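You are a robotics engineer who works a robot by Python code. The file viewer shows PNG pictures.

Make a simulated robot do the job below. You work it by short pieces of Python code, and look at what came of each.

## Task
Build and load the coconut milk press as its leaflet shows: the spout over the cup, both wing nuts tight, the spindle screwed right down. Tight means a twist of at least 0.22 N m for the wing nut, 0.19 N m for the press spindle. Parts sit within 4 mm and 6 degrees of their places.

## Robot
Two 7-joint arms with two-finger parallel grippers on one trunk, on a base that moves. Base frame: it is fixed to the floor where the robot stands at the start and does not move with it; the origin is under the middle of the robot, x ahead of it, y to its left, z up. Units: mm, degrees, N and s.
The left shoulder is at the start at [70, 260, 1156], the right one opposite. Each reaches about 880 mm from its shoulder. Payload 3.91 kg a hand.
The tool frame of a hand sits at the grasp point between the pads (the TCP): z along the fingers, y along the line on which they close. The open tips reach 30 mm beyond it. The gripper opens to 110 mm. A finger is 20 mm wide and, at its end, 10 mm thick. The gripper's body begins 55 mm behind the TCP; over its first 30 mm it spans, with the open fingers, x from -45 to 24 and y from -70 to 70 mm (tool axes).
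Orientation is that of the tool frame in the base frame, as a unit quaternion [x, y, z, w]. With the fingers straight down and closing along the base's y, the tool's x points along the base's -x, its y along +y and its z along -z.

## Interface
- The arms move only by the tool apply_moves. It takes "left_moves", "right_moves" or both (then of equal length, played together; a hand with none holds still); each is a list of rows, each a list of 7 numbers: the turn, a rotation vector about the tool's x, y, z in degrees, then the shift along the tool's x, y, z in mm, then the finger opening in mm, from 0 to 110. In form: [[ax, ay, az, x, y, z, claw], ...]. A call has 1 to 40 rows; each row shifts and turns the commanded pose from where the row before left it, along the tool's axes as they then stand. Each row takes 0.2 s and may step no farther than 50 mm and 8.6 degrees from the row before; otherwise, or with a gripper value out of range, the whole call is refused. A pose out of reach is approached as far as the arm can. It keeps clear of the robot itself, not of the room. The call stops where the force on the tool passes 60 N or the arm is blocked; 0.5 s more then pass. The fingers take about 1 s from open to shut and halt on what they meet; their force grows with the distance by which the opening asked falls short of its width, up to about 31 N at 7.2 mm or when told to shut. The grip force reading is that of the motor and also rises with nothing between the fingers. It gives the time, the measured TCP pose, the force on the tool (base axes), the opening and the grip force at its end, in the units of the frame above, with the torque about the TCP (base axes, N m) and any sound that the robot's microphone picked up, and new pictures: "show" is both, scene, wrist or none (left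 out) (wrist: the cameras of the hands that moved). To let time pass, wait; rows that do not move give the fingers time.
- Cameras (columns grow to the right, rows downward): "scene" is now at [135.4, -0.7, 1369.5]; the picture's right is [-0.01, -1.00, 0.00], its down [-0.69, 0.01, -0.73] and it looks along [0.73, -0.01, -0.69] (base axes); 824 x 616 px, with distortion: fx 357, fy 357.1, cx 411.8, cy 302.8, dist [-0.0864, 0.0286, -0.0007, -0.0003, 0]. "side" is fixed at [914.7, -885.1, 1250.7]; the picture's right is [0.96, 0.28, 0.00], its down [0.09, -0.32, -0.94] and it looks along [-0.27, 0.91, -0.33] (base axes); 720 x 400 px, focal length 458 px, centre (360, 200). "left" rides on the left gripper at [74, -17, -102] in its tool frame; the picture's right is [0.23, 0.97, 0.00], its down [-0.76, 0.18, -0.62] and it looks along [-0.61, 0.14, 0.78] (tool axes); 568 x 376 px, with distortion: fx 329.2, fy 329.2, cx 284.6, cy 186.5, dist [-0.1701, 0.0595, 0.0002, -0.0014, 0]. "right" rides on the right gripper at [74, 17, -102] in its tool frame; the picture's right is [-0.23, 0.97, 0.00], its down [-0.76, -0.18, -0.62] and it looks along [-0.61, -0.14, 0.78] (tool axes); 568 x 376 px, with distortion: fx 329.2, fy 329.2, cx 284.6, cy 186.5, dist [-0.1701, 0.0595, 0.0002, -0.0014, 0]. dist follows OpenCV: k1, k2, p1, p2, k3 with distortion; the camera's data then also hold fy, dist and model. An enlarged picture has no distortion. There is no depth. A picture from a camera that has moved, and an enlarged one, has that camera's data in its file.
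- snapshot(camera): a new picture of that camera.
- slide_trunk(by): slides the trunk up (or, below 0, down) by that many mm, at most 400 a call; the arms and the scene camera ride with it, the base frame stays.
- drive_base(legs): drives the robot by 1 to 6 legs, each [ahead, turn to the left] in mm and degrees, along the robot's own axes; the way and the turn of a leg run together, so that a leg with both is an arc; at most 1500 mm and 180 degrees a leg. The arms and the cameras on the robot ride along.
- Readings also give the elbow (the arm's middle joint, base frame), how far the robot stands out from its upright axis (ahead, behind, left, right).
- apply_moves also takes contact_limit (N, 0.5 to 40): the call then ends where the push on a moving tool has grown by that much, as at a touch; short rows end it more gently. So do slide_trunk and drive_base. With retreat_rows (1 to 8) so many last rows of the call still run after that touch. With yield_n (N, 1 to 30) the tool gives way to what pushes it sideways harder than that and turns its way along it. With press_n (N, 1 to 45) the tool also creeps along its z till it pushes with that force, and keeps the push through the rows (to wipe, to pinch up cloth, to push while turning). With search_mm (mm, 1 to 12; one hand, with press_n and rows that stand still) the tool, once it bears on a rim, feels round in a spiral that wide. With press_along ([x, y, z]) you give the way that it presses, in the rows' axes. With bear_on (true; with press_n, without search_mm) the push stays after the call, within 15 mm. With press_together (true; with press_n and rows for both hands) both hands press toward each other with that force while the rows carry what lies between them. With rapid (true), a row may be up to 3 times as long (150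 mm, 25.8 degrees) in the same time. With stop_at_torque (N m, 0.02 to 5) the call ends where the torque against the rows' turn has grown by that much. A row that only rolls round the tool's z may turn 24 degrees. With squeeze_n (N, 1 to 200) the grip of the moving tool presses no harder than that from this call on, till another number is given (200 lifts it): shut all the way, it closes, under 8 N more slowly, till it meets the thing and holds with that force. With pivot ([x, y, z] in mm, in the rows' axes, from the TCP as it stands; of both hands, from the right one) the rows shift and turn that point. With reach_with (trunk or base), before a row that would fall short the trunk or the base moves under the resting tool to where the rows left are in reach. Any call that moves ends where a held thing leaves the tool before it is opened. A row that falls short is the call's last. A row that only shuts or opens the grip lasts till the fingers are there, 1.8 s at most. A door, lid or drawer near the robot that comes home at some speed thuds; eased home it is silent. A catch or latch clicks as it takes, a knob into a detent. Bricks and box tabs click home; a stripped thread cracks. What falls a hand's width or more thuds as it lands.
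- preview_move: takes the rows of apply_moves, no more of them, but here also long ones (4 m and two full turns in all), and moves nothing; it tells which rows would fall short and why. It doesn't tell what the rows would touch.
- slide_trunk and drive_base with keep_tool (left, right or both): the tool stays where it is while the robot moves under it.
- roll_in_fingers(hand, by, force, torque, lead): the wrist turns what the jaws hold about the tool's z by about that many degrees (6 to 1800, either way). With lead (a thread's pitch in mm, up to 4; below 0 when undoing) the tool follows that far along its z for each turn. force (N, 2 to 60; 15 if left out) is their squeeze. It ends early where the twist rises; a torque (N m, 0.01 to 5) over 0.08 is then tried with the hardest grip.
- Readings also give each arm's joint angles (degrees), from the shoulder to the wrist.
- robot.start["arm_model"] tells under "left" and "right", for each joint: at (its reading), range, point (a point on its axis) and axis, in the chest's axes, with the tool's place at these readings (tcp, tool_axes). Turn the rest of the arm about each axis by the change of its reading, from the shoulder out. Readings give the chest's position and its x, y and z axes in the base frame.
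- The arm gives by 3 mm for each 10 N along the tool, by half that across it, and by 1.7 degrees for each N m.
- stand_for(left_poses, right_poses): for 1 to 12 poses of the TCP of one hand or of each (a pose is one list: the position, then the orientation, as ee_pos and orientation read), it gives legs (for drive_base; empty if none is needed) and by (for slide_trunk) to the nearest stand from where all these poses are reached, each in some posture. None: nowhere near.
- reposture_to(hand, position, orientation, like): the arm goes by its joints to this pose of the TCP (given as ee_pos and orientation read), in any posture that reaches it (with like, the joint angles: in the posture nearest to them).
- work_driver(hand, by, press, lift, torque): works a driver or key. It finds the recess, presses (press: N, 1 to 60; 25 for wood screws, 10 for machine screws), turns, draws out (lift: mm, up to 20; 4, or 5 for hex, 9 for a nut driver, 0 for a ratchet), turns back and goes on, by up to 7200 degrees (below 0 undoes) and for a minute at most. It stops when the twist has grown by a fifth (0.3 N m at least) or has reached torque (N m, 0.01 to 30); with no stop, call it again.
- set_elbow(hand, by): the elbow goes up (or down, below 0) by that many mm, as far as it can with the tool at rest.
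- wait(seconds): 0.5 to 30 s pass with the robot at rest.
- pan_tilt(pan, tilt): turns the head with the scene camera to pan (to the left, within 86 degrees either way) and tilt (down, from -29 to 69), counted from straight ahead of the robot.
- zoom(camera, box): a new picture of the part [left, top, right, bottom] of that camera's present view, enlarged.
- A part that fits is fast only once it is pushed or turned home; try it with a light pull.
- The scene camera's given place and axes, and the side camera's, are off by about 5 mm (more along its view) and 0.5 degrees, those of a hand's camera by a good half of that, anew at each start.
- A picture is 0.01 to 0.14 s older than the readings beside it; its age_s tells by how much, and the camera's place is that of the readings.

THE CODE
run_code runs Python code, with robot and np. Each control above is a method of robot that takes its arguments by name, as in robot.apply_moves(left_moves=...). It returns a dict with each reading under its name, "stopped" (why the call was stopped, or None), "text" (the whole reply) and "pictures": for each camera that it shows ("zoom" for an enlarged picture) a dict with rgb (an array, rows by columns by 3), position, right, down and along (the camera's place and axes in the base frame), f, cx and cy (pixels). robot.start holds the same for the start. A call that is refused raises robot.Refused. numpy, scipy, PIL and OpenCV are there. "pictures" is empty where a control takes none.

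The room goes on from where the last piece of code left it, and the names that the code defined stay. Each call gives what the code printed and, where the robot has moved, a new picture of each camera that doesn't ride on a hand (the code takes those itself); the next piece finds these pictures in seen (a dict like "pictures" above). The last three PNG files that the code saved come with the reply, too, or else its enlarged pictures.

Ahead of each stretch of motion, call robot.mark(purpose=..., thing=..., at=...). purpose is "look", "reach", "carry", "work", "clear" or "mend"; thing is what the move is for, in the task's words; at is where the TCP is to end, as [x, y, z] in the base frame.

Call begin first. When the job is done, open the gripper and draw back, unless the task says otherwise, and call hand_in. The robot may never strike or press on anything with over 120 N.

Request:
begin()

```text
The code runs in /workdir/runs/start0.
time: 0.0
left_ee_pos: [348.7, 166.5, 1181.6]
left_orientation: [-0.001, 1.0, 0.0, 0.001]
left_contact_force: [0.1, -0.6, 0.1]
left_moment: [-0.01, 0.01, -0.02]
left_opening: 109.8
left_finger_force: 0.1
left_joint angles: [140.3, 28.5, -89.9, 126.2, -80.8, 49.7, -167.9]
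left_elbow: [291.4, 413.9, 1424.8]
right_ee_pos: [342.5, -180.6, 1201.9]
right_orientation: [0.0, 1.0, 0.001, 0.001]
right_contact_force: [-0.8, 0.1, -0.2]
right_moment: [-0.01, 0.0, -0.02]
right_opening: 110.1
right_finger_force: 0.0
right_joint angles: [143.9, 30.4, -91.0, 125.7, -81.9, 52.9, -171.1]
right_elbow: [272.8, -424.4, 1429.0]
trunk travel left (down, up): [-666.0, 274.0]
robot x, y, heading: [-1.3, 3.3, -0.0]
stands out: [399.0, 284.0, 474.0, 487.0]
chest position: [1.4, -0.7, 1156.9]
chest axes: [[1.0, 0.0, -0.0001], [0.0, 1.0, 0.0], [0.0001, 0.0, 1.0]]
head pan, tilt: [-0.4, 43.2]
at 0 s; pictures: scene, side
```

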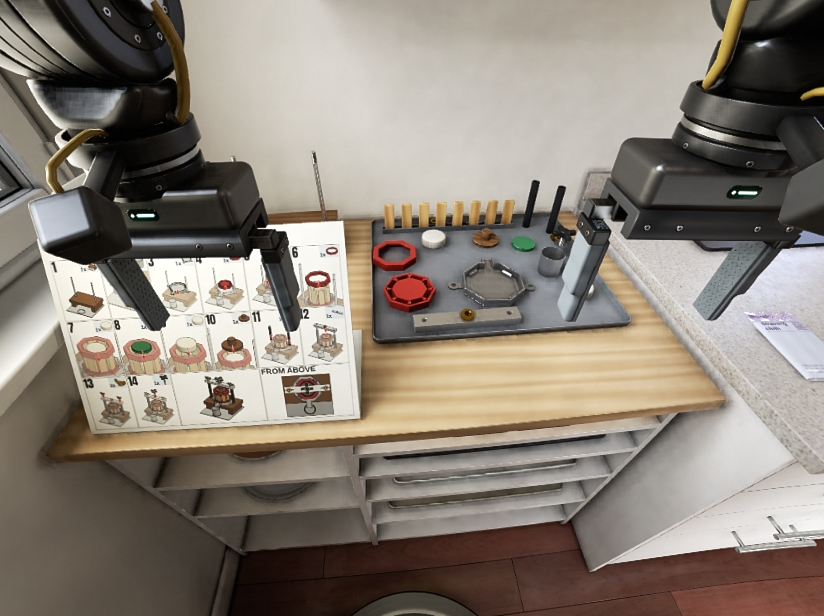

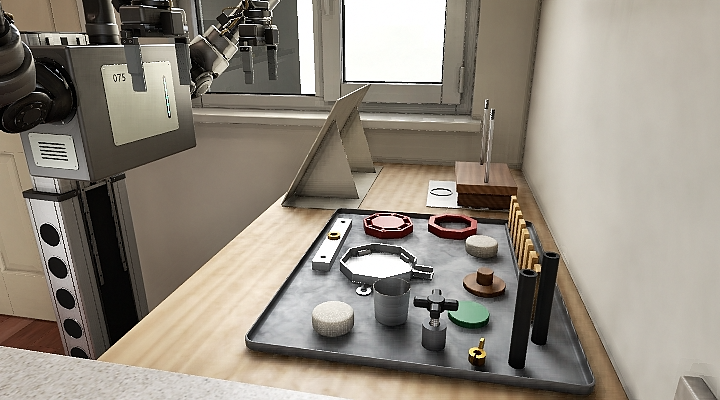

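```python
import os
print(os.getcwd(), robot.start.keys())
print(robot.start['text'] if 'text' in robot.start else '')
print(robot.start['arm_model'])
for k,v in robot.start['pictures'].items(): print(k,{a:b for a,b in v.items() if a!='rgb'})
from PIL import Image
def sv(p,name):
    Image.fromarray(p['rgb']).save(name)
r=robot.zoom(camera='scene',box=[30,210,380,440]); sv(r['pictures']['zoom'],'z1.png'); print({a:b for a,b in r['pictures']['zoom'].items() if a!='rgb'}, r['pictures']['zoom']['rgb'].shape)
r=robot.zoom(camera='scene',box=[360,160,650,360]); sv(r['pictures']['zoom'],'z2.png')
r=robot.zoom(camera='side',box=[230,80,620,400]); sv(r['pictures']['zoom'],'z3.png')
```

```text
/workdir/runs/start0 dict_keys(['stopped', 'text', 'time', 'left_ee_pos', 'left_orientation', 'left_contact_force', 'left_moment', 'left_opening', 'left_finger_force', 'left_joint angles', 'left_elbow', 'right_ee_pos', 'right_orientation', 'right_contact_force', 'right_moment', 'right_opening', 'right_finger_force', 'right_joint angles', 'right_elbow', 'trunk travel left (down, up)', 'robot x, y, heading', 'stands out', 'chest position', 'chest axes', 'head pan, tilt', 'pictures', 'arm_model'])
time: 0.0
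left_ee_pos: [348.7, 166.5, 1181.6]
left_orientation: [-0.001, 1.0, 0.0, 0.001]
left_contact_force: [0.1, -0.6, 0.1]
left_moment: [-0.01, 0.01, -0.02]
left_opening: 109.8
left_finger_force: 0.1
left_joint angles: [140.3, 28.5, -89.9, 126.2, -80.8, 49.7, -167.9]
left_elbow: [291.4, 413.9, 1424.8]
right_ee_pos: [342.5, -180.6, 1201.9]
right_orientation: [0.0, 1.0, 0.001, 0.001]
right_contact_force: [-0.8, 0.1, -0.2]
right_moment: [-0.01, 0.0, -0.02]
right_opening: 110.1
right_finger_force: 0.0
right_joint angles: [143.9, 30.4, -91.0, 125.7, -81.9, 52.9, -171.1]
right_elbow: [272.8, -424.4, 1429.0]
trunk travel left (down, up): [-666.0, 274.0]
robot x, y, heading: [-1.3, 3.3, -0.0]
stands out: [399.0, 284.0, 474.0, 487.0]
chest position: [1.4, -0.7, 1156.9]
chest axes: [[1.0, 0.0, -0.0001], [0.0, 1.0, 0.0], [0.0001, 0.0, 1.0]]
head pan, tilt: [-0.4, 43.2]
{'left': {'at': [140.29, 28.45, -89.87, 126.2, -80.84, 49.75, -167.91], 'range': [[-66.0, 170.0], [-23.0, 147.0], [-147.0, 147.0], [2.0, 144.0], [-84.0, 84.0], [-115.0, 115.0], [-172.0, 172.0]], 'point': [[69.8, 187.8, 0.1], [69.8, 260.2, 0.1], [133.6, 314.2, 76.9], [291.8, 413.2, 267.4], [291.1, 179.0, 267.3], [348.9, 166.7, 217.2], [348.9, 166.6, 162.2]], 'axis': [[0.0, -1.0, 0.0], [-0.7693, 0.0, 0.6388], [-0.5617, -0.4764, -0.6764], [0.77, -0.002, -0.638], [-0.632, 0.1348, -0.7632], [0.209, 0.9779, -0.0003], [0.0001, 0.0003, 1.0]], 'slides': [False, False, False, False, False, False, False], 'tcp': [348.9, 166.6, 27.2], 'tool_axes': [[-1.0, -0.0005, 0.0001], [-0.0005, 1.0, -0.0003], [-0.0001, -0.0003, -1.0]]}, 'right': {'at': [143.93, 30.41, -90.99, 125.68, -81.93, 52.9, -171.09], 'range': [[-66.0, 170.0], [-23.0, 147.0], [-147.0, 147.0], [2.0, 144.0], [-84.0, 84.0], [-115.0, 115.0], [-172.0, 172.0]], 'point': [[69.8, -187.8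, 0.1], [69.8, -260.1, 0.1], [127.5, -317.6, 79.2], [271.6, -424.9, 276.3], [280.1, -191.0, 281.9], [341.3, -181.3, 235.3], [341.4, -181.2, 180.3]], 'axis': [[0.0, -1.0, 0.0], [0.8084, 0.0, -0.5886], [0.5077, -0.5062, 0.6972], [-0.8031, 0.015, 0.5956], [0.5943, 0.0917, 0.799], [-0.1549, 0.9879, 0.0018], [0.0021, 0.0022, -1.0]], 'slides': [False, False, False, False, False, False, False], 'tcp': [341.7, -180.9, 45.3], 'tool_axes': [[-1.0, -0.0001, -0.0021], [-0.0001, 1.0, 0.0022], [0.0021, 0.0022, -1.0]]}}
scene {'position': array([ 1.3540e+02, -7.0000e-01,  1.3695e+03]), 'right': array([-0.0078, -1.    ,  0.    ]), 'down': array([-0.6851,  0.0054, -0.7284]), 'along': array([ 0.7284, -0.0057, -0.6851]), 'f': 357.0, 'cx': 411.8, 'cy': 302.8, 'fy': 357.1, 'dist': array([-0.0864,  0.0286, -0.0007, -0.0003,  0.    ]), 'model': 'radial', 'age_s': 0.041}
right {'position': array([ 268.9, -163.4, 1302.8]), 'right': array([0.2266, 0.974 , 0.0029]), 'down': array([ 0.7603, -0.1788,  0.6245]), 'along': array([ 0.6087, -0.1392, -0.7811]), 'f': 329.2, 'cx': 284.6, 'cy': 186.5, 'fy': 329.2, 'dist': array([-0.1701,  0.0595,  0.0002, -0.0014,  0.    ]), 'model': 'radial', 'age_s': 0.049}
left {'position': array([ 276. ,  149.8, 1285.9]), 'right': array([-2.269e-01,  9.739e-01,  8.000e-04]), 'down': array([0.7633, 0.1773, 0.6212]), 'along': array([ 0.6049,  0.1416, -0.7837]), 'f': 329.2, 'cx': 284.6, 'cy': 186.5, 'fy': 329.2, 'dist': array([-0.1701,  0.0595,  0.0002, -0.0014,  0.    ]), 'model': 'radial', 'age_s': 0.024}
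side {'position': array([ 914.7, -885.1, 1250.7]), 'right': array([0.9591, 0.2832, 0.    ]), 'down': array([ 0.093 , -0.3151, -0.9445]), 'along': array([-0.2674,  0.9058, -0.3285]), 'f': 457.5, 'cx': 360.0, 'cy': 200.0, 'age_s': 0.105}
{'position': array([ 1.3540e+02, -7.0000e-01,  1.3695e+03]), 'right': array([-0.0078, -1.    ,  0.    ]), 'down': array([-0.6851,  0.0054, -0.7284]), 'along': array([ 0.7284, -0.0057, -0.6851]), 'f': 781.5, 'cx': 893.5, 'cy': 253.5, 'age_s': 0.041} (613, 824, 3)
at 0 s; pictures: z1.png, z2.png, z3.png
```

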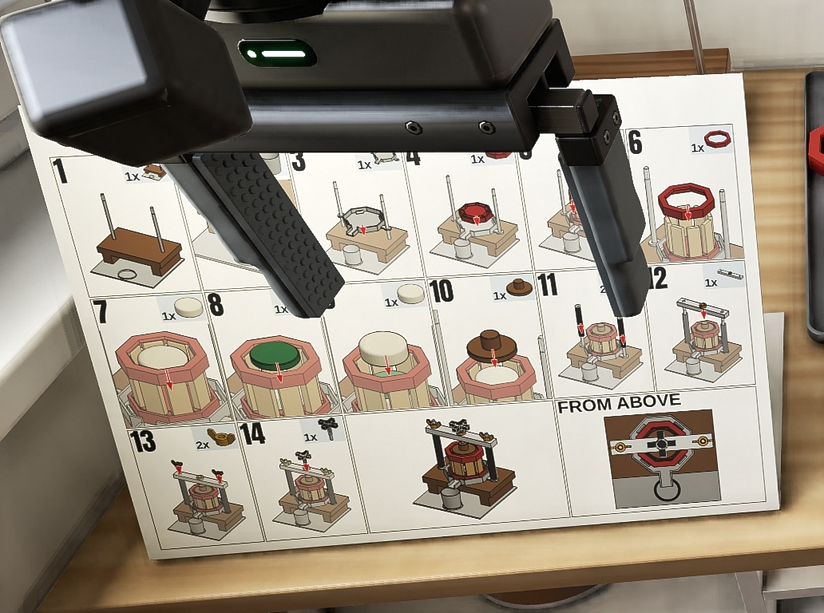

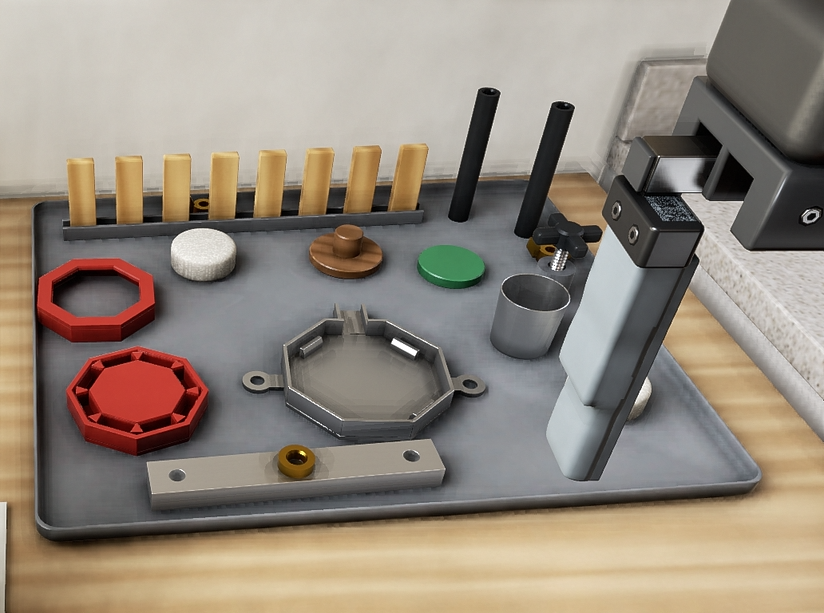

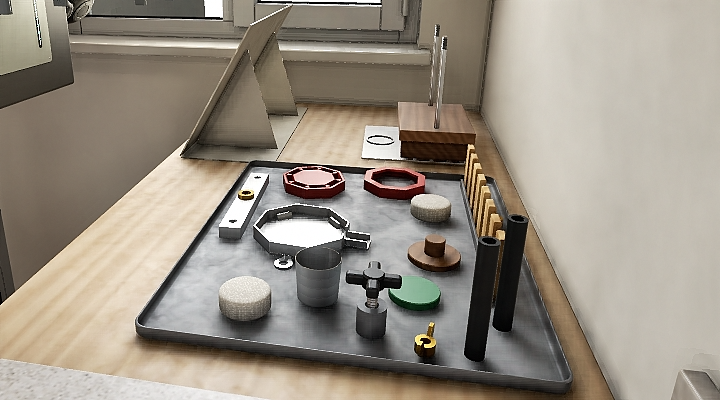

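```python
r=robot.snapshot(camera='left'); sv(r['pictures']['left'],'l.png')
r=robot.snapshot(camera='right'); sv(r['pictures']['right'],'r.png')
r=robot.zoom(camera='left',box=[0,0,568,376]); sv(r['pictures']['zoom'],'z1.png')
```

```text
at 0 s; pictures: l.png, r.png, z1.png
```

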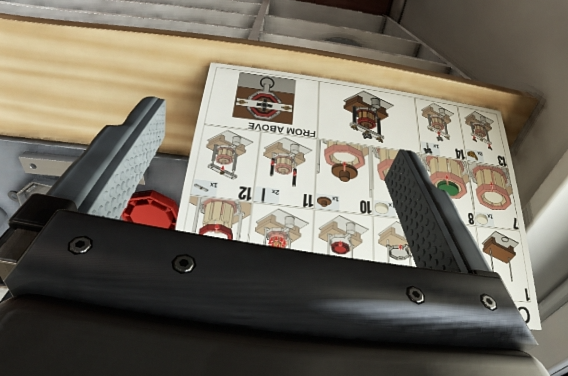

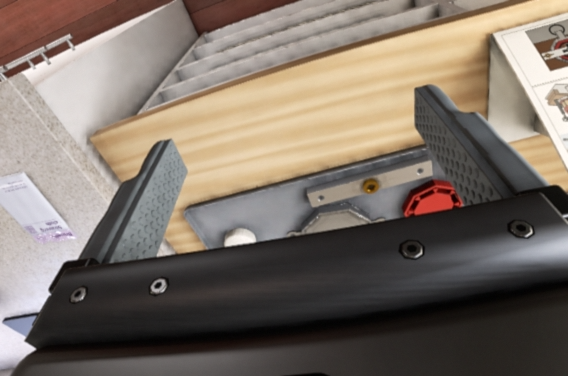

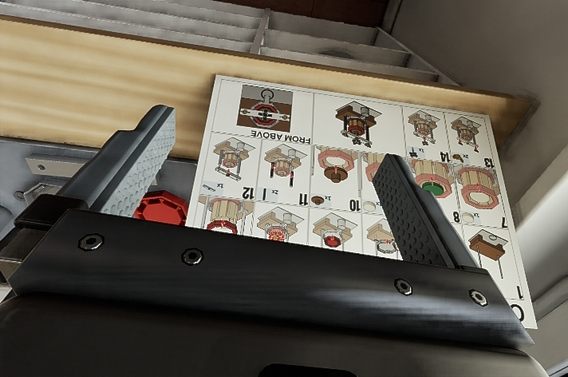

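```python
def zm(cam,box,name,rot=False):
    r=robot.zoom(camera=cam,box=box); p=r['pictures']['zoom']
    im=Image.fromarray(p['rgb'])
    if rot: im=im.rotate(180)
    im.save(name); return p
zm('scene',[50,245,190,345],'z1.png')
zm('scene',[150,235,290,335],'z2.png')
zm('scene',[220,235,360,335],'z3.png')
```

```text
at 0 s; pictures: z1.png, z2.png, z3.png
```

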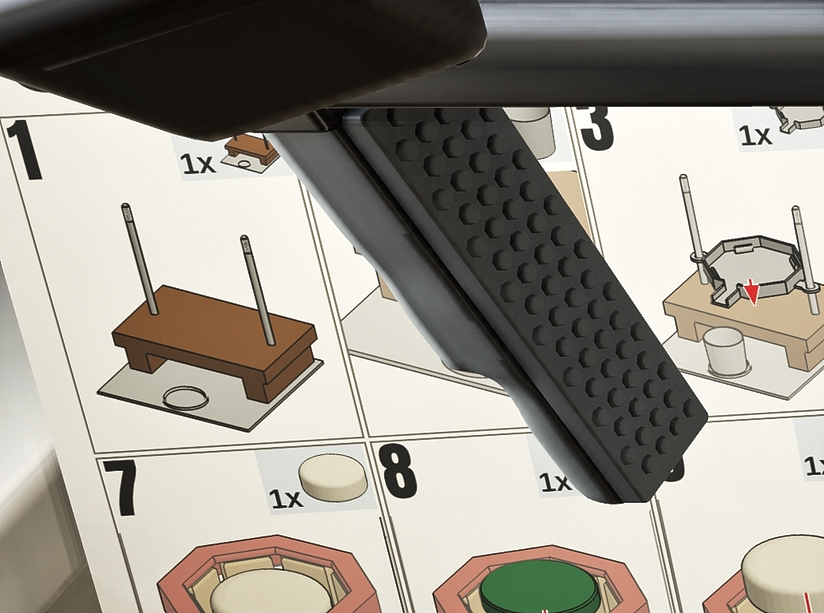

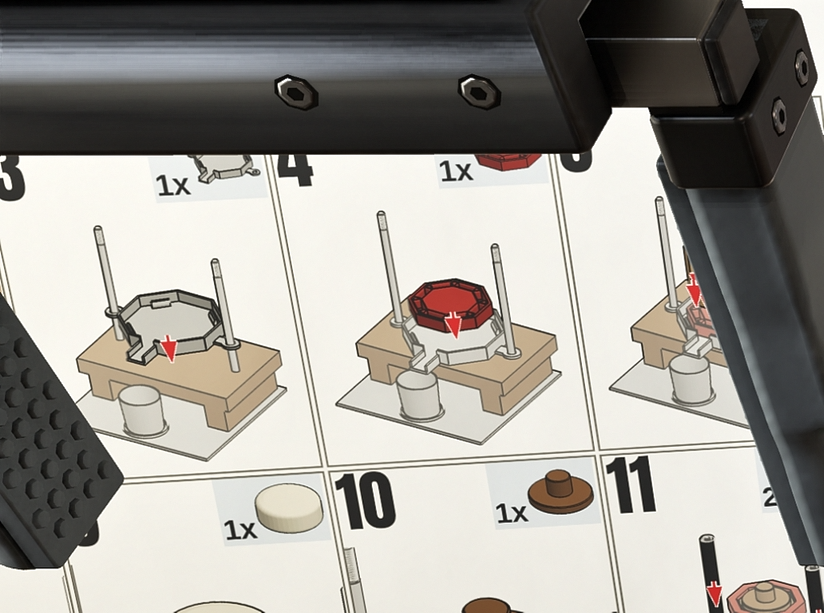

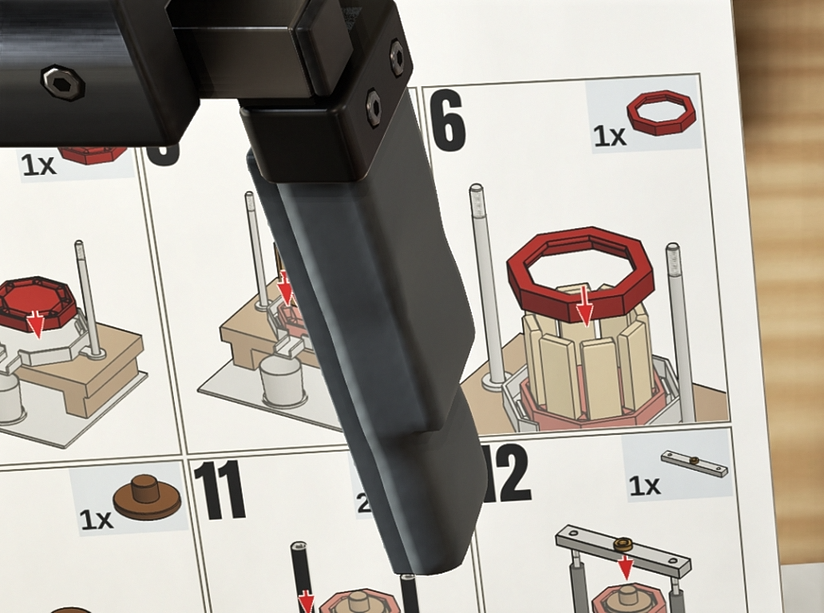

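```python
zm('scene',[60,305,200,435],'z1.png')
zm('scene',[160,300,300,400],'z2.png')
zm('scene',[240,300,365,425],'z3.png')
```

```text
at 0 s; pictures: z1.png, z2.png, z3.png
```

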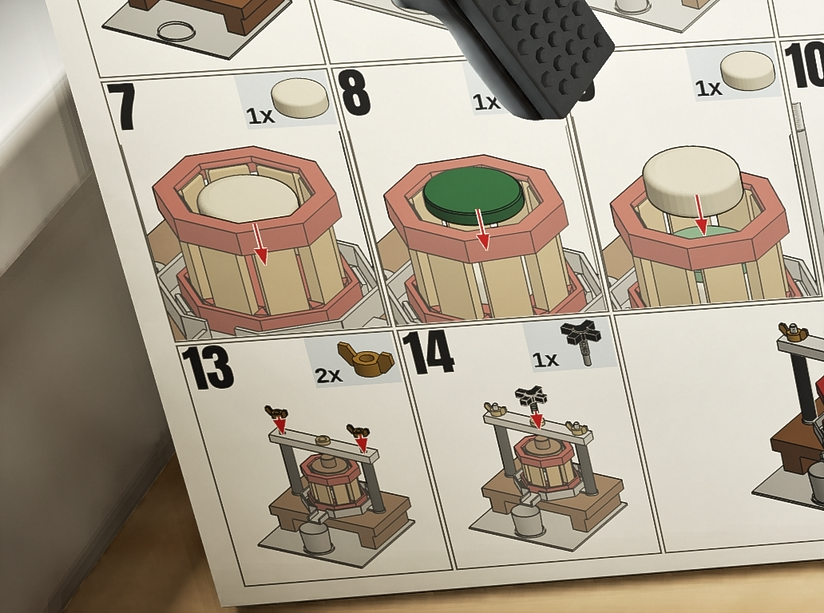

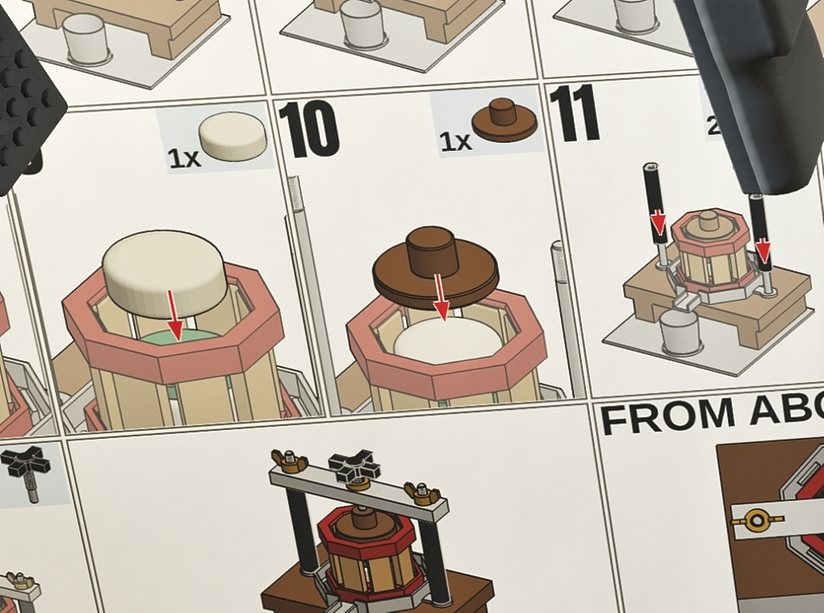

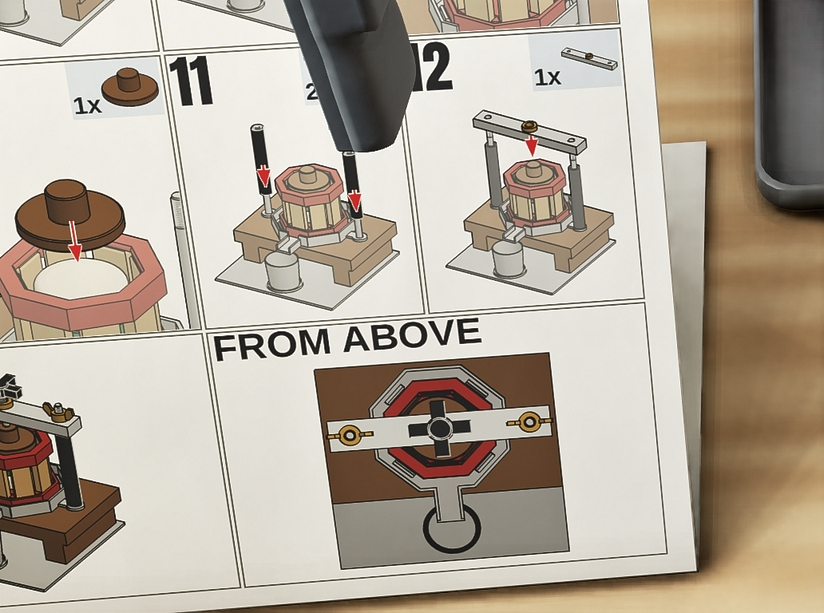

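```python
import cv2
from scipy.spatial.transform import Rotation as Rot
np.set_printoptions(precision=1,suppress=True)
def ray(p,u,v):
    fy=p.get('fy',p['f'])
    if 'dist' in p and p['dist'] is not None:
        K=np.array([[p['f'],0,p['cx']],[0,fy,p['cy']],[0,0,1.]])
        x,y=cv2.undistortPointsIter(np.array([[[u,v]]],float),K,np.array(p['dist'],float),None,None,(3,50,1e-10))[0,0]
    else:
        x=(u-p['cx'])/p['f']; y=(v-p['cy'])/fy
    d=np.array(p['right'])*x+np.array(p['down'])*y+np.array(p['along'])
    return np.array(p['position'],float),d/np.linalg.norm(d)
def onz(p,u,v,z):
    o,d=ray(p,u,v); return o+d*(z-o[2])/d[2]
def proj(p,X):
    X=np.atleast_2d(np.array(X,float))-p['position']
    c=np.stack([X@p['right'],X@p['down'],X@p['along']],1)
    x=c[:,0]/c[:,2]; y=c[:,1]/c[:,2]
    if 'dist' in p and p['dist'] is not None:
        k1,k2,p1,p2,k3=p['dist']; r2=x*x+y*y; s=1+k1*r2+k2*r2*r2+k3*r2**3
        x,y=x*s+2*p1*x*y+p2*(r2+2*x*x), y*s+p1*(r2+2*y*y)+2*p2*x*y
    return np.stack([x*p['f']+p['cx'],y*p.get('fy',p['f'])+p['cy']],1)
def tri(*obs):
    A=np.zeros((3,3));b=np.zeros(3);R=[]
    for p,u,v in obs:
        o,d=ray(p,u,v);M=np.eye(3)-np.outer(d,d);A+=M;b+=M@o;R.append((o,M))
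    X=np.linalg.solve(A,b)
    return X,np.array([np.linalg.norm(M@(X-o)) for o,M in R])
S0=robot.start['pictures']['scene']; D0=robot.start['pictures']['side']
zb=zm('side',[410,90,530,215],'z1.png')
zc=zm('side',[270,70,410,215],'z2.png')
zs=zm('scene',[215,135,355,240],'z3.png')
for z in (zb,zc,zs): print(z['rgb'].shape)
```

```text
(400, 720, 3)
(400, 720, 3)
(613, 824, 3)
at 0 s; pictures: z1.png, z2.png, z3.png
```

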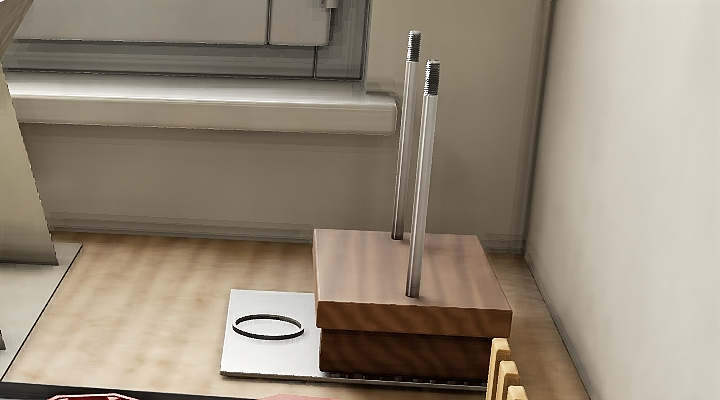

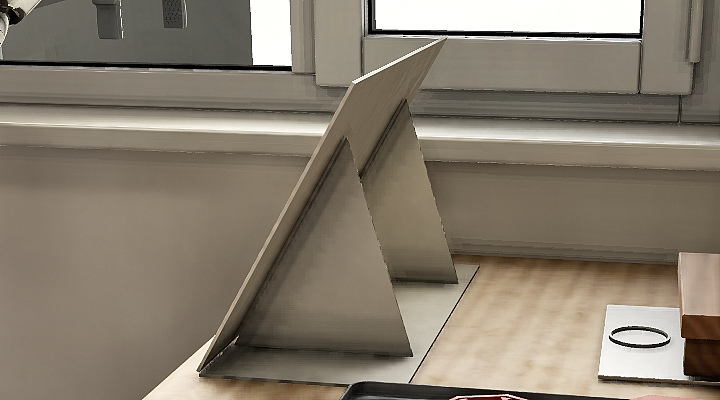

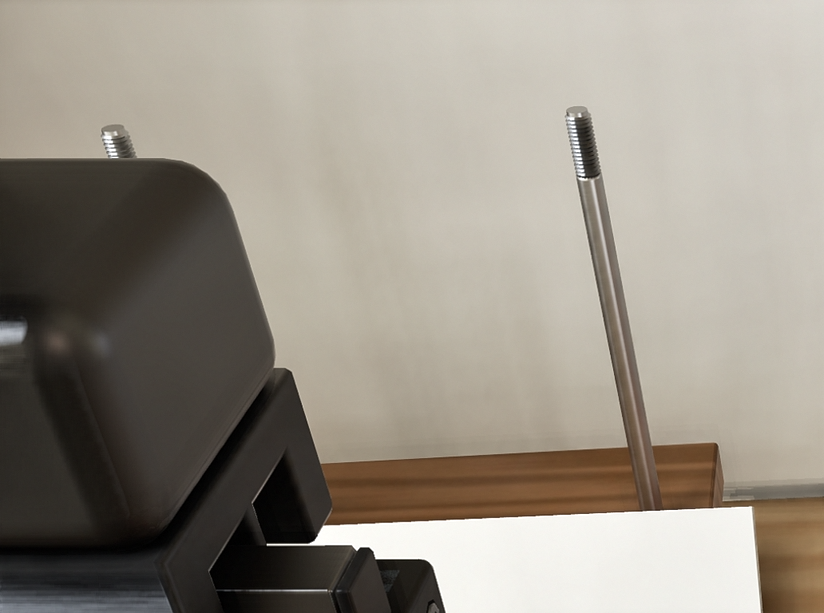

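```python
print('rod near top',tri((zs,577,111),(zb,433,62)))
print('rod far top',tri((zs,113,128),(zb,414,32)))
print('leaflet top right',tri((zs,752,507),(zc,353,83)))
print('base back right top',tri((zs,716,443),(zb,512,310)))
print('leaflet bottom right',tri((S0,360,418),(zc,198,373)))
za=zm('scene',[360,160,650,360],'z1.png')
zd=zm('side',[230,80,620,400],'z2.png')
for n,a,b in [('tube1 top',(489,91),(516,218)),('tube2 top',(563,105),(488,241)),('bar nut',(296,456),(246,193)),('green',(451,262),(414,290)),('follower top',(349,231),(435,238)),('ear R',(472,385),(284,262)),('cup top',(535,291),(318,257)),('red base',(137,389),(314,176))]:
    print(n,tri((za,*a),(zd,*b)))
```

```text
rod near top (array([ 905.2,  205.5, 1098.1]), array([6., 6.]))
rod far top (array([ 886.9,  374.4, 1098.9]), array([6., 6.]))
leaflet top right (array([ 571.2,   91.9, 1121.6]), array([5.3, 5.3]))
base back right top (array([975.2, 189.4, 923.2]), array([8., 8.]))
leaflet bottom right (array([419.8,  81.7, 862. ]), array([6.4, 6.4]))
tube1 top (array([ 992.8, -320.1,  991.5]), array([6.8, 6.8]))
tube2 top (array([ 963.5, -377.8,  991.2]), array([6.6, 6.6]))
bar nut (array([ 626.7, -109.2,  887.7]), array([6.3, 6.3]))
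green (array([ 898.2, -287.6,  870.4]), array([7.3, 7.3]))
follower top (array([ 917. , -193.5,  892.9]), array([7.7, 7.7]))
ear R (array([ 730.7, -263.5,  866.2]), array([9., 9.]))
cup top (array([ 788.9, -319.5,  914.5]), array([7.3, 7.3]))
red base (array([709.9,   2.9, 881.1]), array([7.8, 7.8]))
at 0 s; pictures: z1.png, z2.png
```

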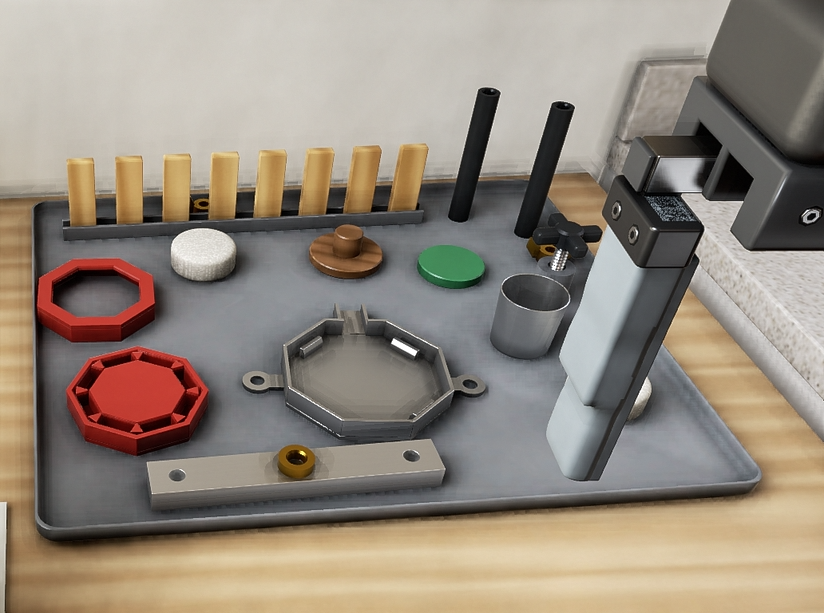

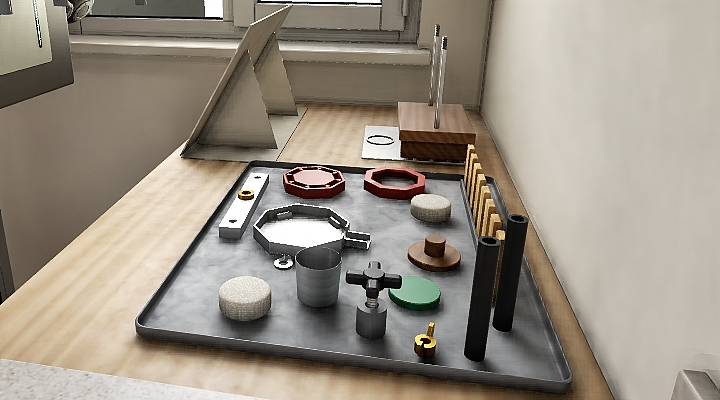

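```python
for n,uv,z in [('cab L',(243,555),0),('cab M',(377,545),0),('cab R',(565,523),0),('side cab',(590,570),0),('top L',(48,456),860),('top R',(724,402),860),('top back',(370,218),860),('top back R',(575,212),860)]:
    print(n,onz(S0,*uv,z))
for z in (100,200,300,400): print('base front',z,onz(S0,415,591,z))
zm('scene',[200,400,620,616],'z1.png')
zm('side',[0,0,300,400],'z2.png')
zm('scene',[540,150,824,450],'z3.png')
Qd=[0,1,0,0]
for P in ([895,290,1150],[895,290,950],[963,-378,970],[993,-320,970],[790,-320,900]):
    print(P, robot.stand_for(left_poses=[P+Qd]) if P[1]>0 else robot.stand_for(right_poses=[P+Qd]))
```

```text
cab L [382.6 553.2   0. ]
cab M [416.7 112.7   0. ]
cab R [ 470.8 -535.6    0. ]
side cab [ 331.2 -576.     0. ]
top L [346.1 541.8 860. ]
top R [ 429.  -528.2  860. ]
top back [1025.3  109.7  860. ]
top back R [1063.1 -488.6  860. ]
base front 100 [278.4 -11.2 100. ]
base front 200 [267.1 -10.4 200. ]
base front 300 [255.9  -9.5 300. ]
base front 400 [244.6  -8.7 400. ]
[895, 290, 1150] {'stopped': None, 'text': 'legs: [[0.0, 63.4], [167.7, 0.0], [0.0, -123.4]]\nby: 200.0', 'legs': [[0.0, 63.4], [167.7, 0.0], [0.0, -123.4]], 'by': 200.0, 'pictures': {}}
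[895, 290, 950] {'stopped': None, 'text': 'legs: [[0.0, 63.4], [167.7, 0.0], [0.0, -123.4]]\nby: 0.0', 'legs': [[0.0, 63.4], [167.7, 0.0], [0.0, -123.4]], 'by': 0.0, 'pictures': {}}
[963, -378, 970] {'stopped': None, 'text': 'legs: [[0.0, -56.3], [270.4, 0.0], [0.0, 116.3]]\nby: 0.0', 'legs': [[0.0, -56.3], [270.4, 0.0], [0.0, 116.3]], 'by': 0.0, 'pictures': {}}
[993, -320, 970] {'stopped': None, 'text': 'legs: [[0.0, -56.3], [270.4, 0.0], [0.0, 116.3]]\nby: 0.0', 'legs': [[0.0, -56.3], [270.4, 0.0], [0.0, 116.3]], 'by': 0.0, 'pictures': {}}
[790, -320, 900] {'stopped': None, 'text': 'legs: [[75.0, 0.0], [0.0, 30.0]]\nby: 0.0', 'legs': [[75.0, 0.0], [0.0, 30.0]], 'by': 0.0, 'pictures': {}}
at 0 s; pictures: scene, side, z1.png, z2.png, z3.png
```

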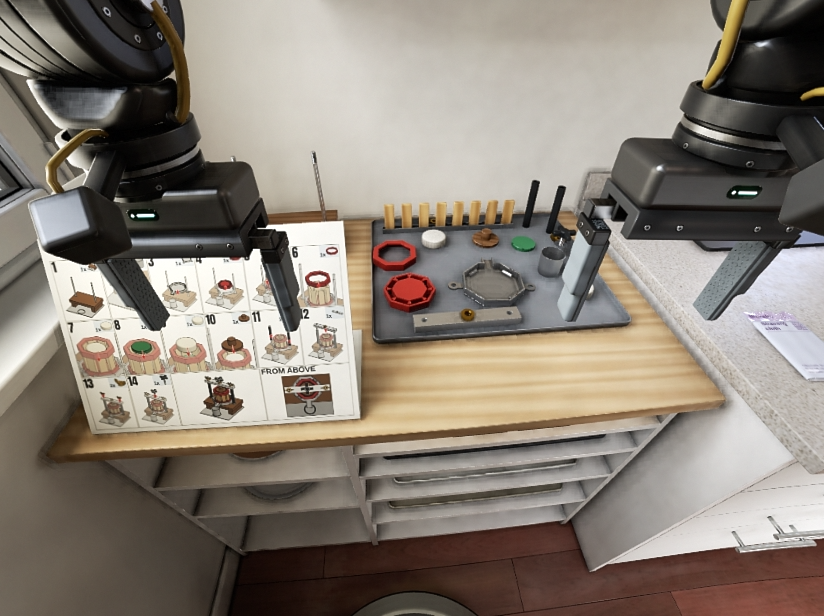

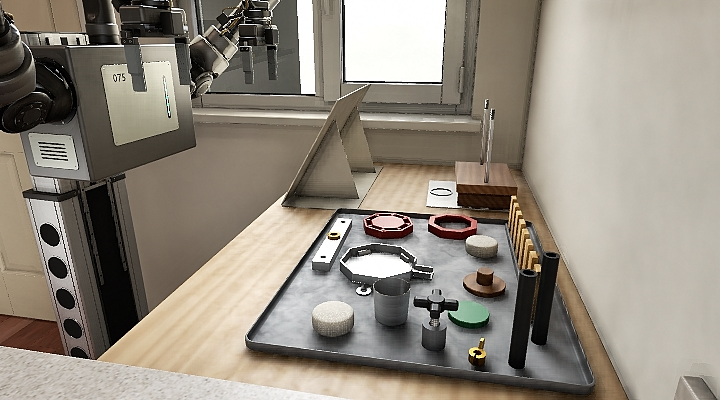

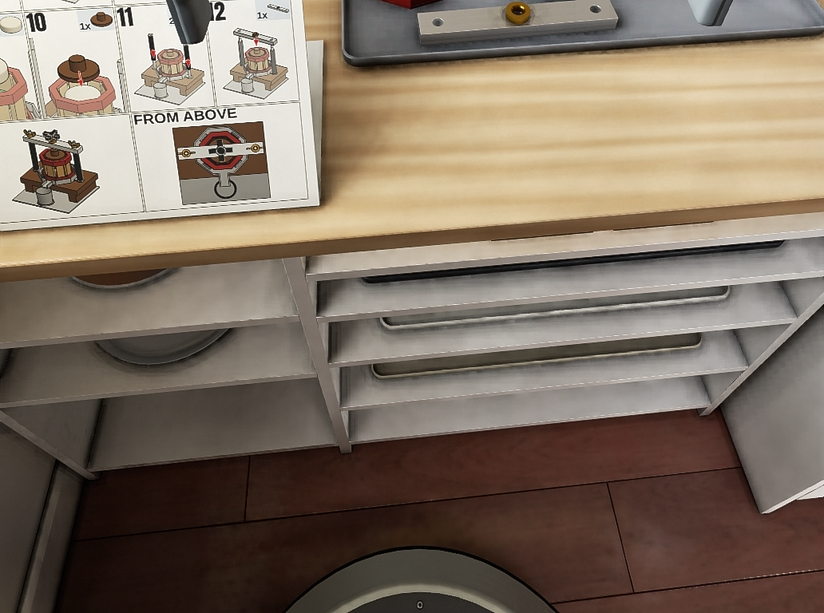

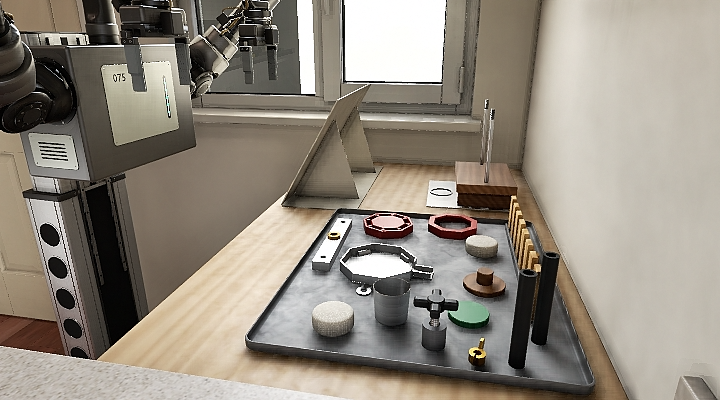

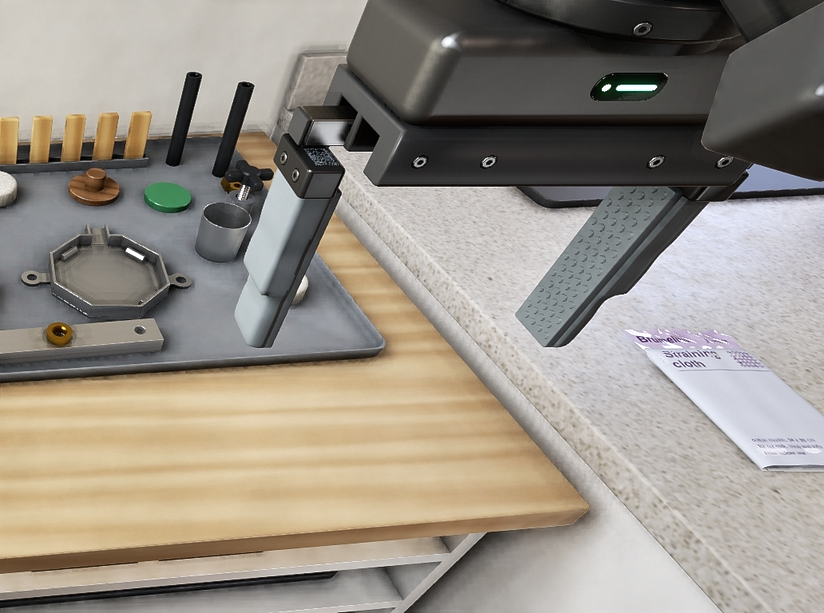

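```python
A1=zm('scene',[365,190,475,272],'z1.png')
A2=zm('scene',[440,250,545,328],'z2.png')
A3=zm('scene',[475,170,600,280],'z3.png')
```

```text
at 0 s; pictures: z1.png, z2.png, z3.png
```

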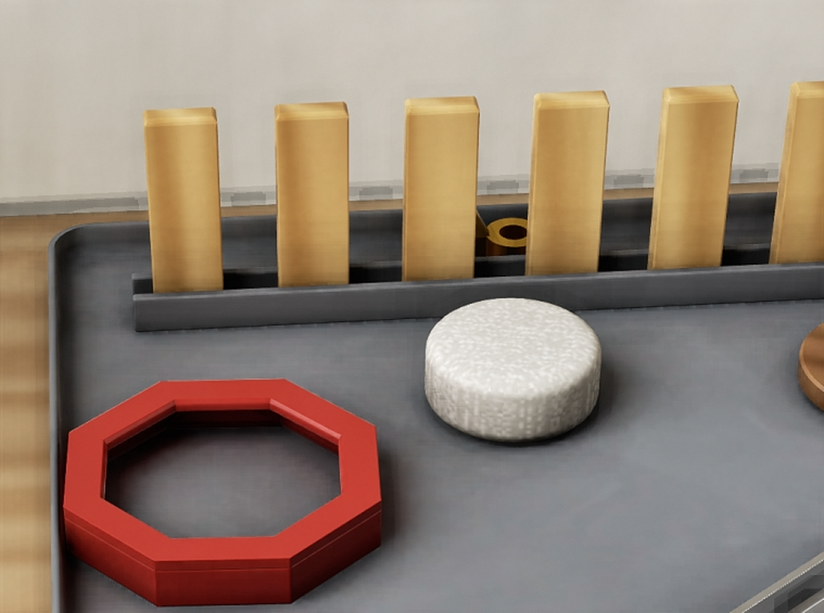

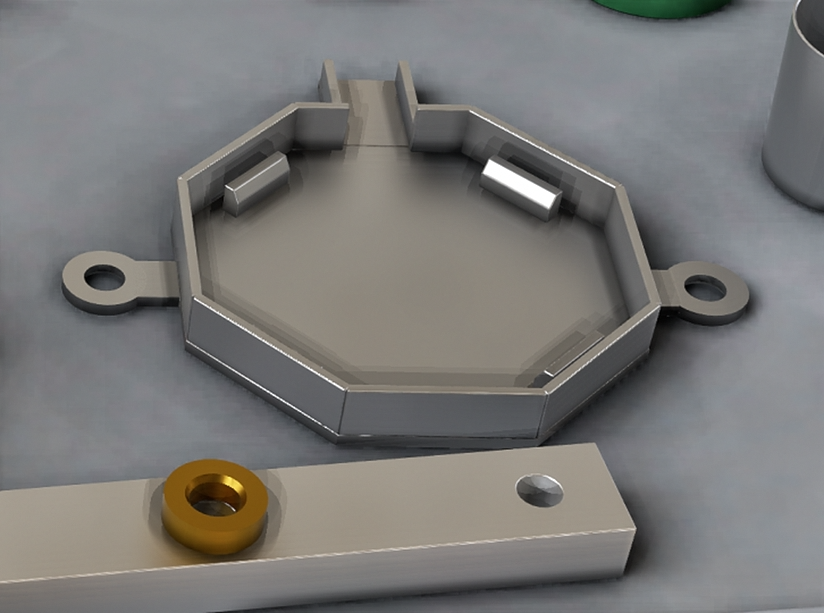

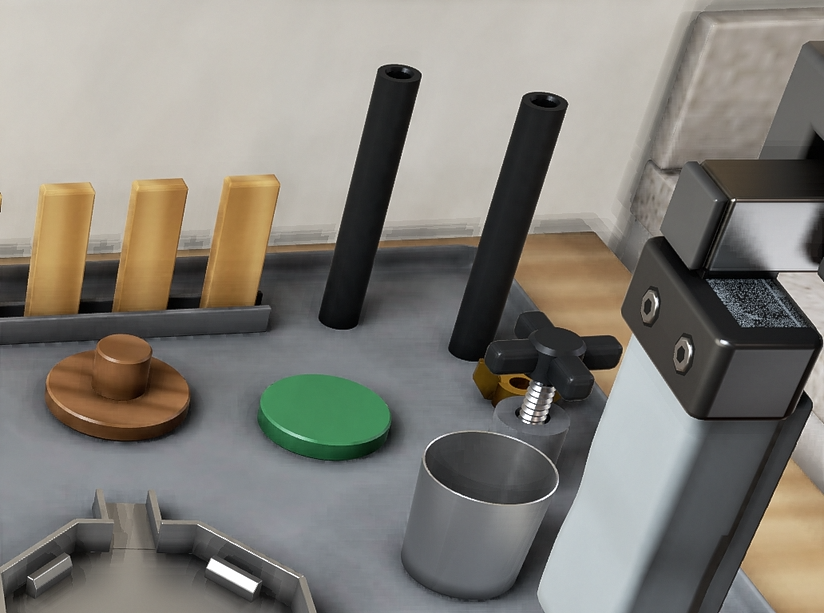

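```python
B1=zm('side',[330,200,490,300],'z1.png')
B2=zm('side',[440,185,600,290],'z2.png')
B3=zm('side',[390,275,570,380],'z3.png')
```

```text
at 0 s; pictures: z1.png, z2.png, z3.png
```

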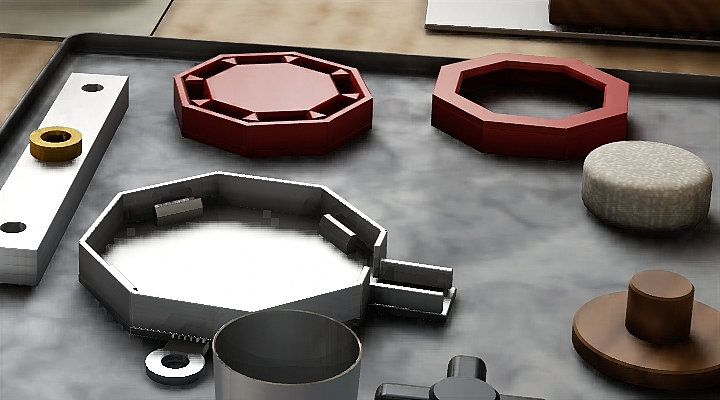

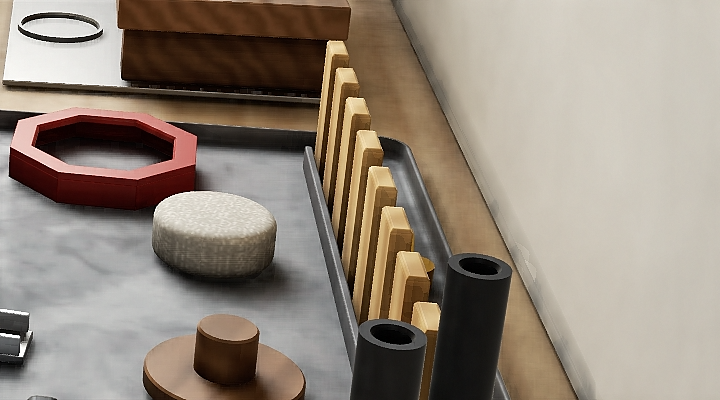

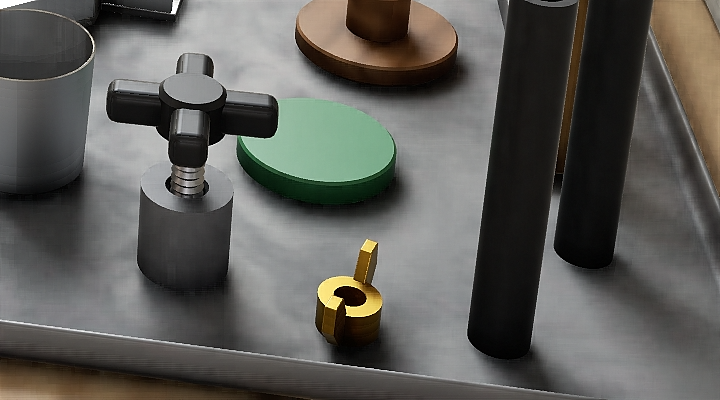

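```python
from scipy.optimize import least_squares
CAL={c:np.zeros(6) for c in ('scene','side','left','right')}
def corr(p,cam,c=None):
    c=CAL[cam] if c is None else c
    R=np.stack([p['right'],p['down'],p['along']],1).astype(float)
    U,_,Vt=np.linalg.svd(R); R=U@Vt
    q={k:v for k,v in p.items()}
    q['position']=np.array(p['position'],float)+R@c[:3]
    R2=R@Rot.from_rotvec(np.radians(c[3:])).as_matrix()
    q['right'],q['down'],q['along']=R2[:,0],R2[:,1],R2[:,2]
    return q
Rz1=zm('right',[290,130,470,250],'z1.png')
Lz1=zm('left',[190,50,340,150],'z2.png')
A4=zm('scene',[375,262,485,344],'z3.png')
```

```text
at 0 s; pictures: z1.png, z2.png, z3.png
```

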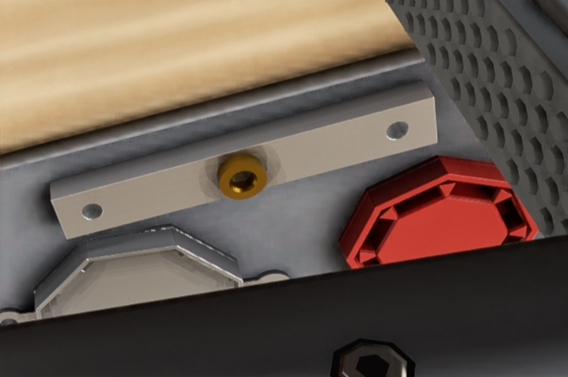

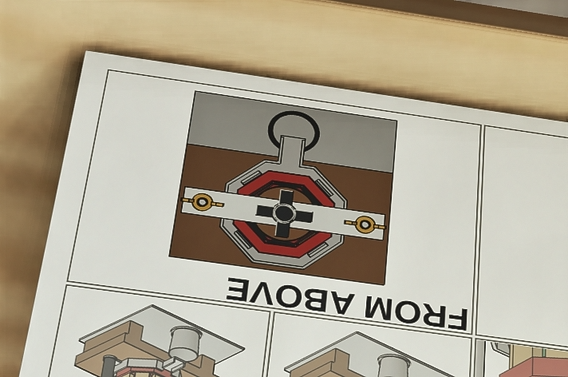

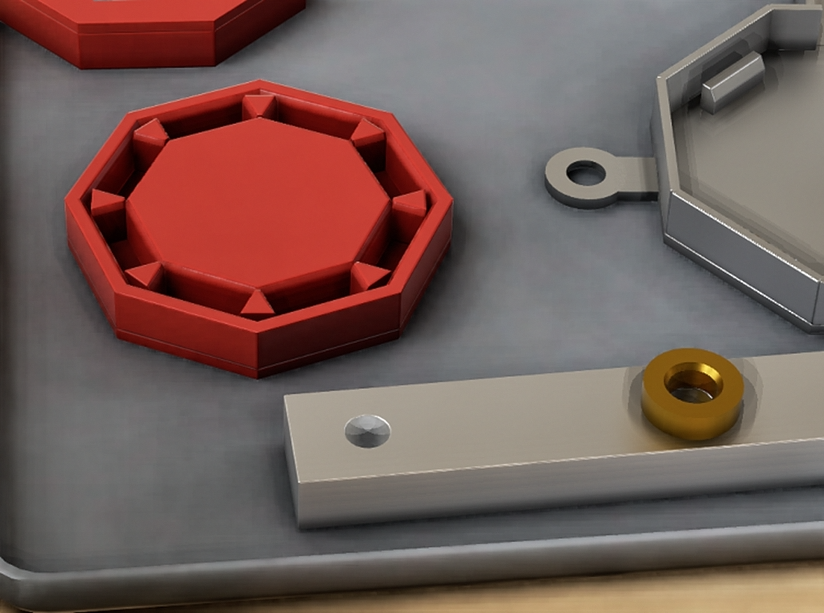

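```python
OBS=[]
def ob(name,*l):
    for cam,p,u,v in l: OBS.append((name,cam,p,u,v))
ob('rodN',('scene',zs,577,111),('side',zb,433,62))
ob('rodF',('scene',zs,113,128),('side',zb,414,32))
ob('leafTR',('scene',zs,752,507),('side',zc,353,83))
ob('tube1',('scene',A3,399,73),('side',B2,480,265))
ob('tube2',('scene',A3,545,101),('side',B2,391,333))
ob('barHR',('scene',A2,540,490),('side',B1,13,227),('right',Rz1,92,211))
ob('barHL',('scene',A4,367,431),('side',B1,93,88),('right',Rz1,397.5,130.5))
ob('barNut',('scene',A2,215,488),('scene',A4,693,376),('side',B1,56,136),('right',Rz1,242,180))
ob('earR',('scene',A2,706,286),('side',B1,175,361))
ob('green',('scene',A3,326,410),('side',B3,317,140))
ob('folTop',('scene',A3,124,348),('side',B1,661,283))
ob('spin',('scene',A3,558,342),('side',B3,192,89))
ob('cupTop',('scene',A3,490,467),('side',B1,287,344))
ob('barC1',('scene',A4,284,395),('side',B1,129,76),('right',Rz1,437,144))
ob('barC2',('scene',A2,596,443),('side',B1,38,252),('right',Rz1,67,239))
ob('redC',('scene',A4,260,200),('side',B1,273,84))
ob('hoopC',('scene',A1,223,463),('side',B1,531,87))
ob('cake1',('scene',A1,513,346),('side',B1,647,166))
ob('stave0',('scene',A1,180,111),('side',B2,337,43))
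ob('stave7',('scene',A3,252,178),('side',B2,426,306))
SIG={'scene':(5,5,7,.5,.5,.5),'side':(5,5,7,.5,.5,.5),'left':(3,3,3,.3,.3,.3),'right':(3,3,3,.3,.3,.3)}
def BA(OBS,cams=('scene','side','right','left'),extra=None,pxs=1.5,verbose=True):
    names=sorted({o[0] for o in OBS}); X0=[]
    for n in names:
        X0.append(tri(*[(corr(p,c),u,v) for m,c,p,u,v in OBS if m==n])[0])
    x0=np.concatenate([np.concatenate([CAL[c] for c in cams]),np.ravel(X0)])
    nc=6*len(cams)
    def f(x):
        C=dict(CAL); C.update({c:x[6*i:6*i+6] for i,c in enumerate(cams)})
        P={n:x[nc+3*i:nc+3*i+3] for i,n in enumerate(names)}
        cache={}; r=[]
        for n,c,p,u,v in OBS:
            if id(p) not in cache: cache[id(p)]=corr(p,c,C[c])
            q=cache[id(p)]; d=np.linalg.norm(P[n]-q['position'])
            s=np.hypot(pxs,0.3*q['f']/d)
            r+=list((proj(q,P[n])[0]-(u,v))/s)
        for c in cams: r+=list(C[c]/np.array(SIG[c]))
        if extra: r+=list(extra(P))
        return np.array(r)
    s=least_squares(f,x0,loss='soft_l1')
    C={c:s.x[6*i:6*i+6] for i,c in enumerate(cams)}
    P={n:s.x[nc+3*i:nc+3*i+3] for i,n in enumerate(names)}
    if verbose:
        for c in cams: print(c,np.round(C[c],2).tolist())
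        res=s.fun[:2*len(OBS)].reshape(-1,2)
        for n in names: print(n,P[n],[np.round(np.linalg.norm(res[i]),1).item() for i,o in enumerate(OBS) if o[0]==n])
    return C,P
def ex(P):
    return [(P['rodN'][2]-P['rodF'][2])/.3,(P['tube1'][2]-P['tube2'][2])/.3,(P['barHR'][2]-P['barHL'][2])/.3,(P['barC1'][2]-P['barHL'][2])/.3,(P['barC2'][2]-P['barHL'][2])/.3,(P['stave0'][2]-P['stave7'][2])/.4,
            (np.linalg.norm(P['rodN']-P['rodF'])-np.linalg.norm(P['barHR']-P['barHL']))/.4]
C,P=BA(OBS,extra=ex); CAL.update(C)
print(np.linalg.norm(P['rodN']-P['rodF']))
```

```text
scene [-5.97, -0.46, 1.2, 0.52, -0.27, -0.18]
side [-0.65, 0.95, 1.63, -0.09, -0.13, 0.1]
right [-1.63, 0.54, -0.15, -0.04, -0.18, -0.04]
left [-0.0, -0.0, -0.0, 0.0, -0.0, 0.0]
barC1 [631.9   2.3 879.7] [0.4, 0.5, 0.7]
barC2 [ 655.3 -206.2  879.5] [0.6, 0.8, 0.5]
barHL [618.3 -19.  879.7] [0.2, 0.2, 0.2]
barHR [ 637.1 -188.   879.7] [0.2, 0.4, 0.1]
barNut [ 628.5 -103.6  888.9] [0.7, 0.6, 1.2, 2.2]
cake1 [908.5 -51.2 884.9] [0.0, 0.0]
cupTop [ 791.2 -313.4  914.3] [0.0, 0.0]
earR [ 733.3 -257.3  866.3] [0.3, 0.5]
folTop [ 919.2 -185.9  892.9] [0.2, 0.2]
green [ 900.7 -280.8  870.8] [0.2, 0.1]
hoopC [844.5  45.3 881.2] [0.2, 0.3]
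leafTR [ 568.9   98.4 1122.3] [0.1, 0.2]
redC [710.1   8.9 880.4] [0.8, 1.8]
rodF [ 885.7  383.7 1099.8] [0.7, 0.5]
rodN [ 903.8  214.6 1099.8] [0.1, 0.9]
spin [ 859.7 -358.4  931.9] [0.2, 0.1]
stave0 [962.9  61.8 944.1] [0.6, 0.5]
stave7 [ 988.9 -250.3  944.2] [0.8, 1.0]
tube1 [ 996.7 -311.4  991.7] [0.2, 0.2]
tube2 [ 966.1 -369.4  991.7] [0.5, 0.4]
170.0447146367358
at 0 s; pictures: none, as the robot has not moved
```

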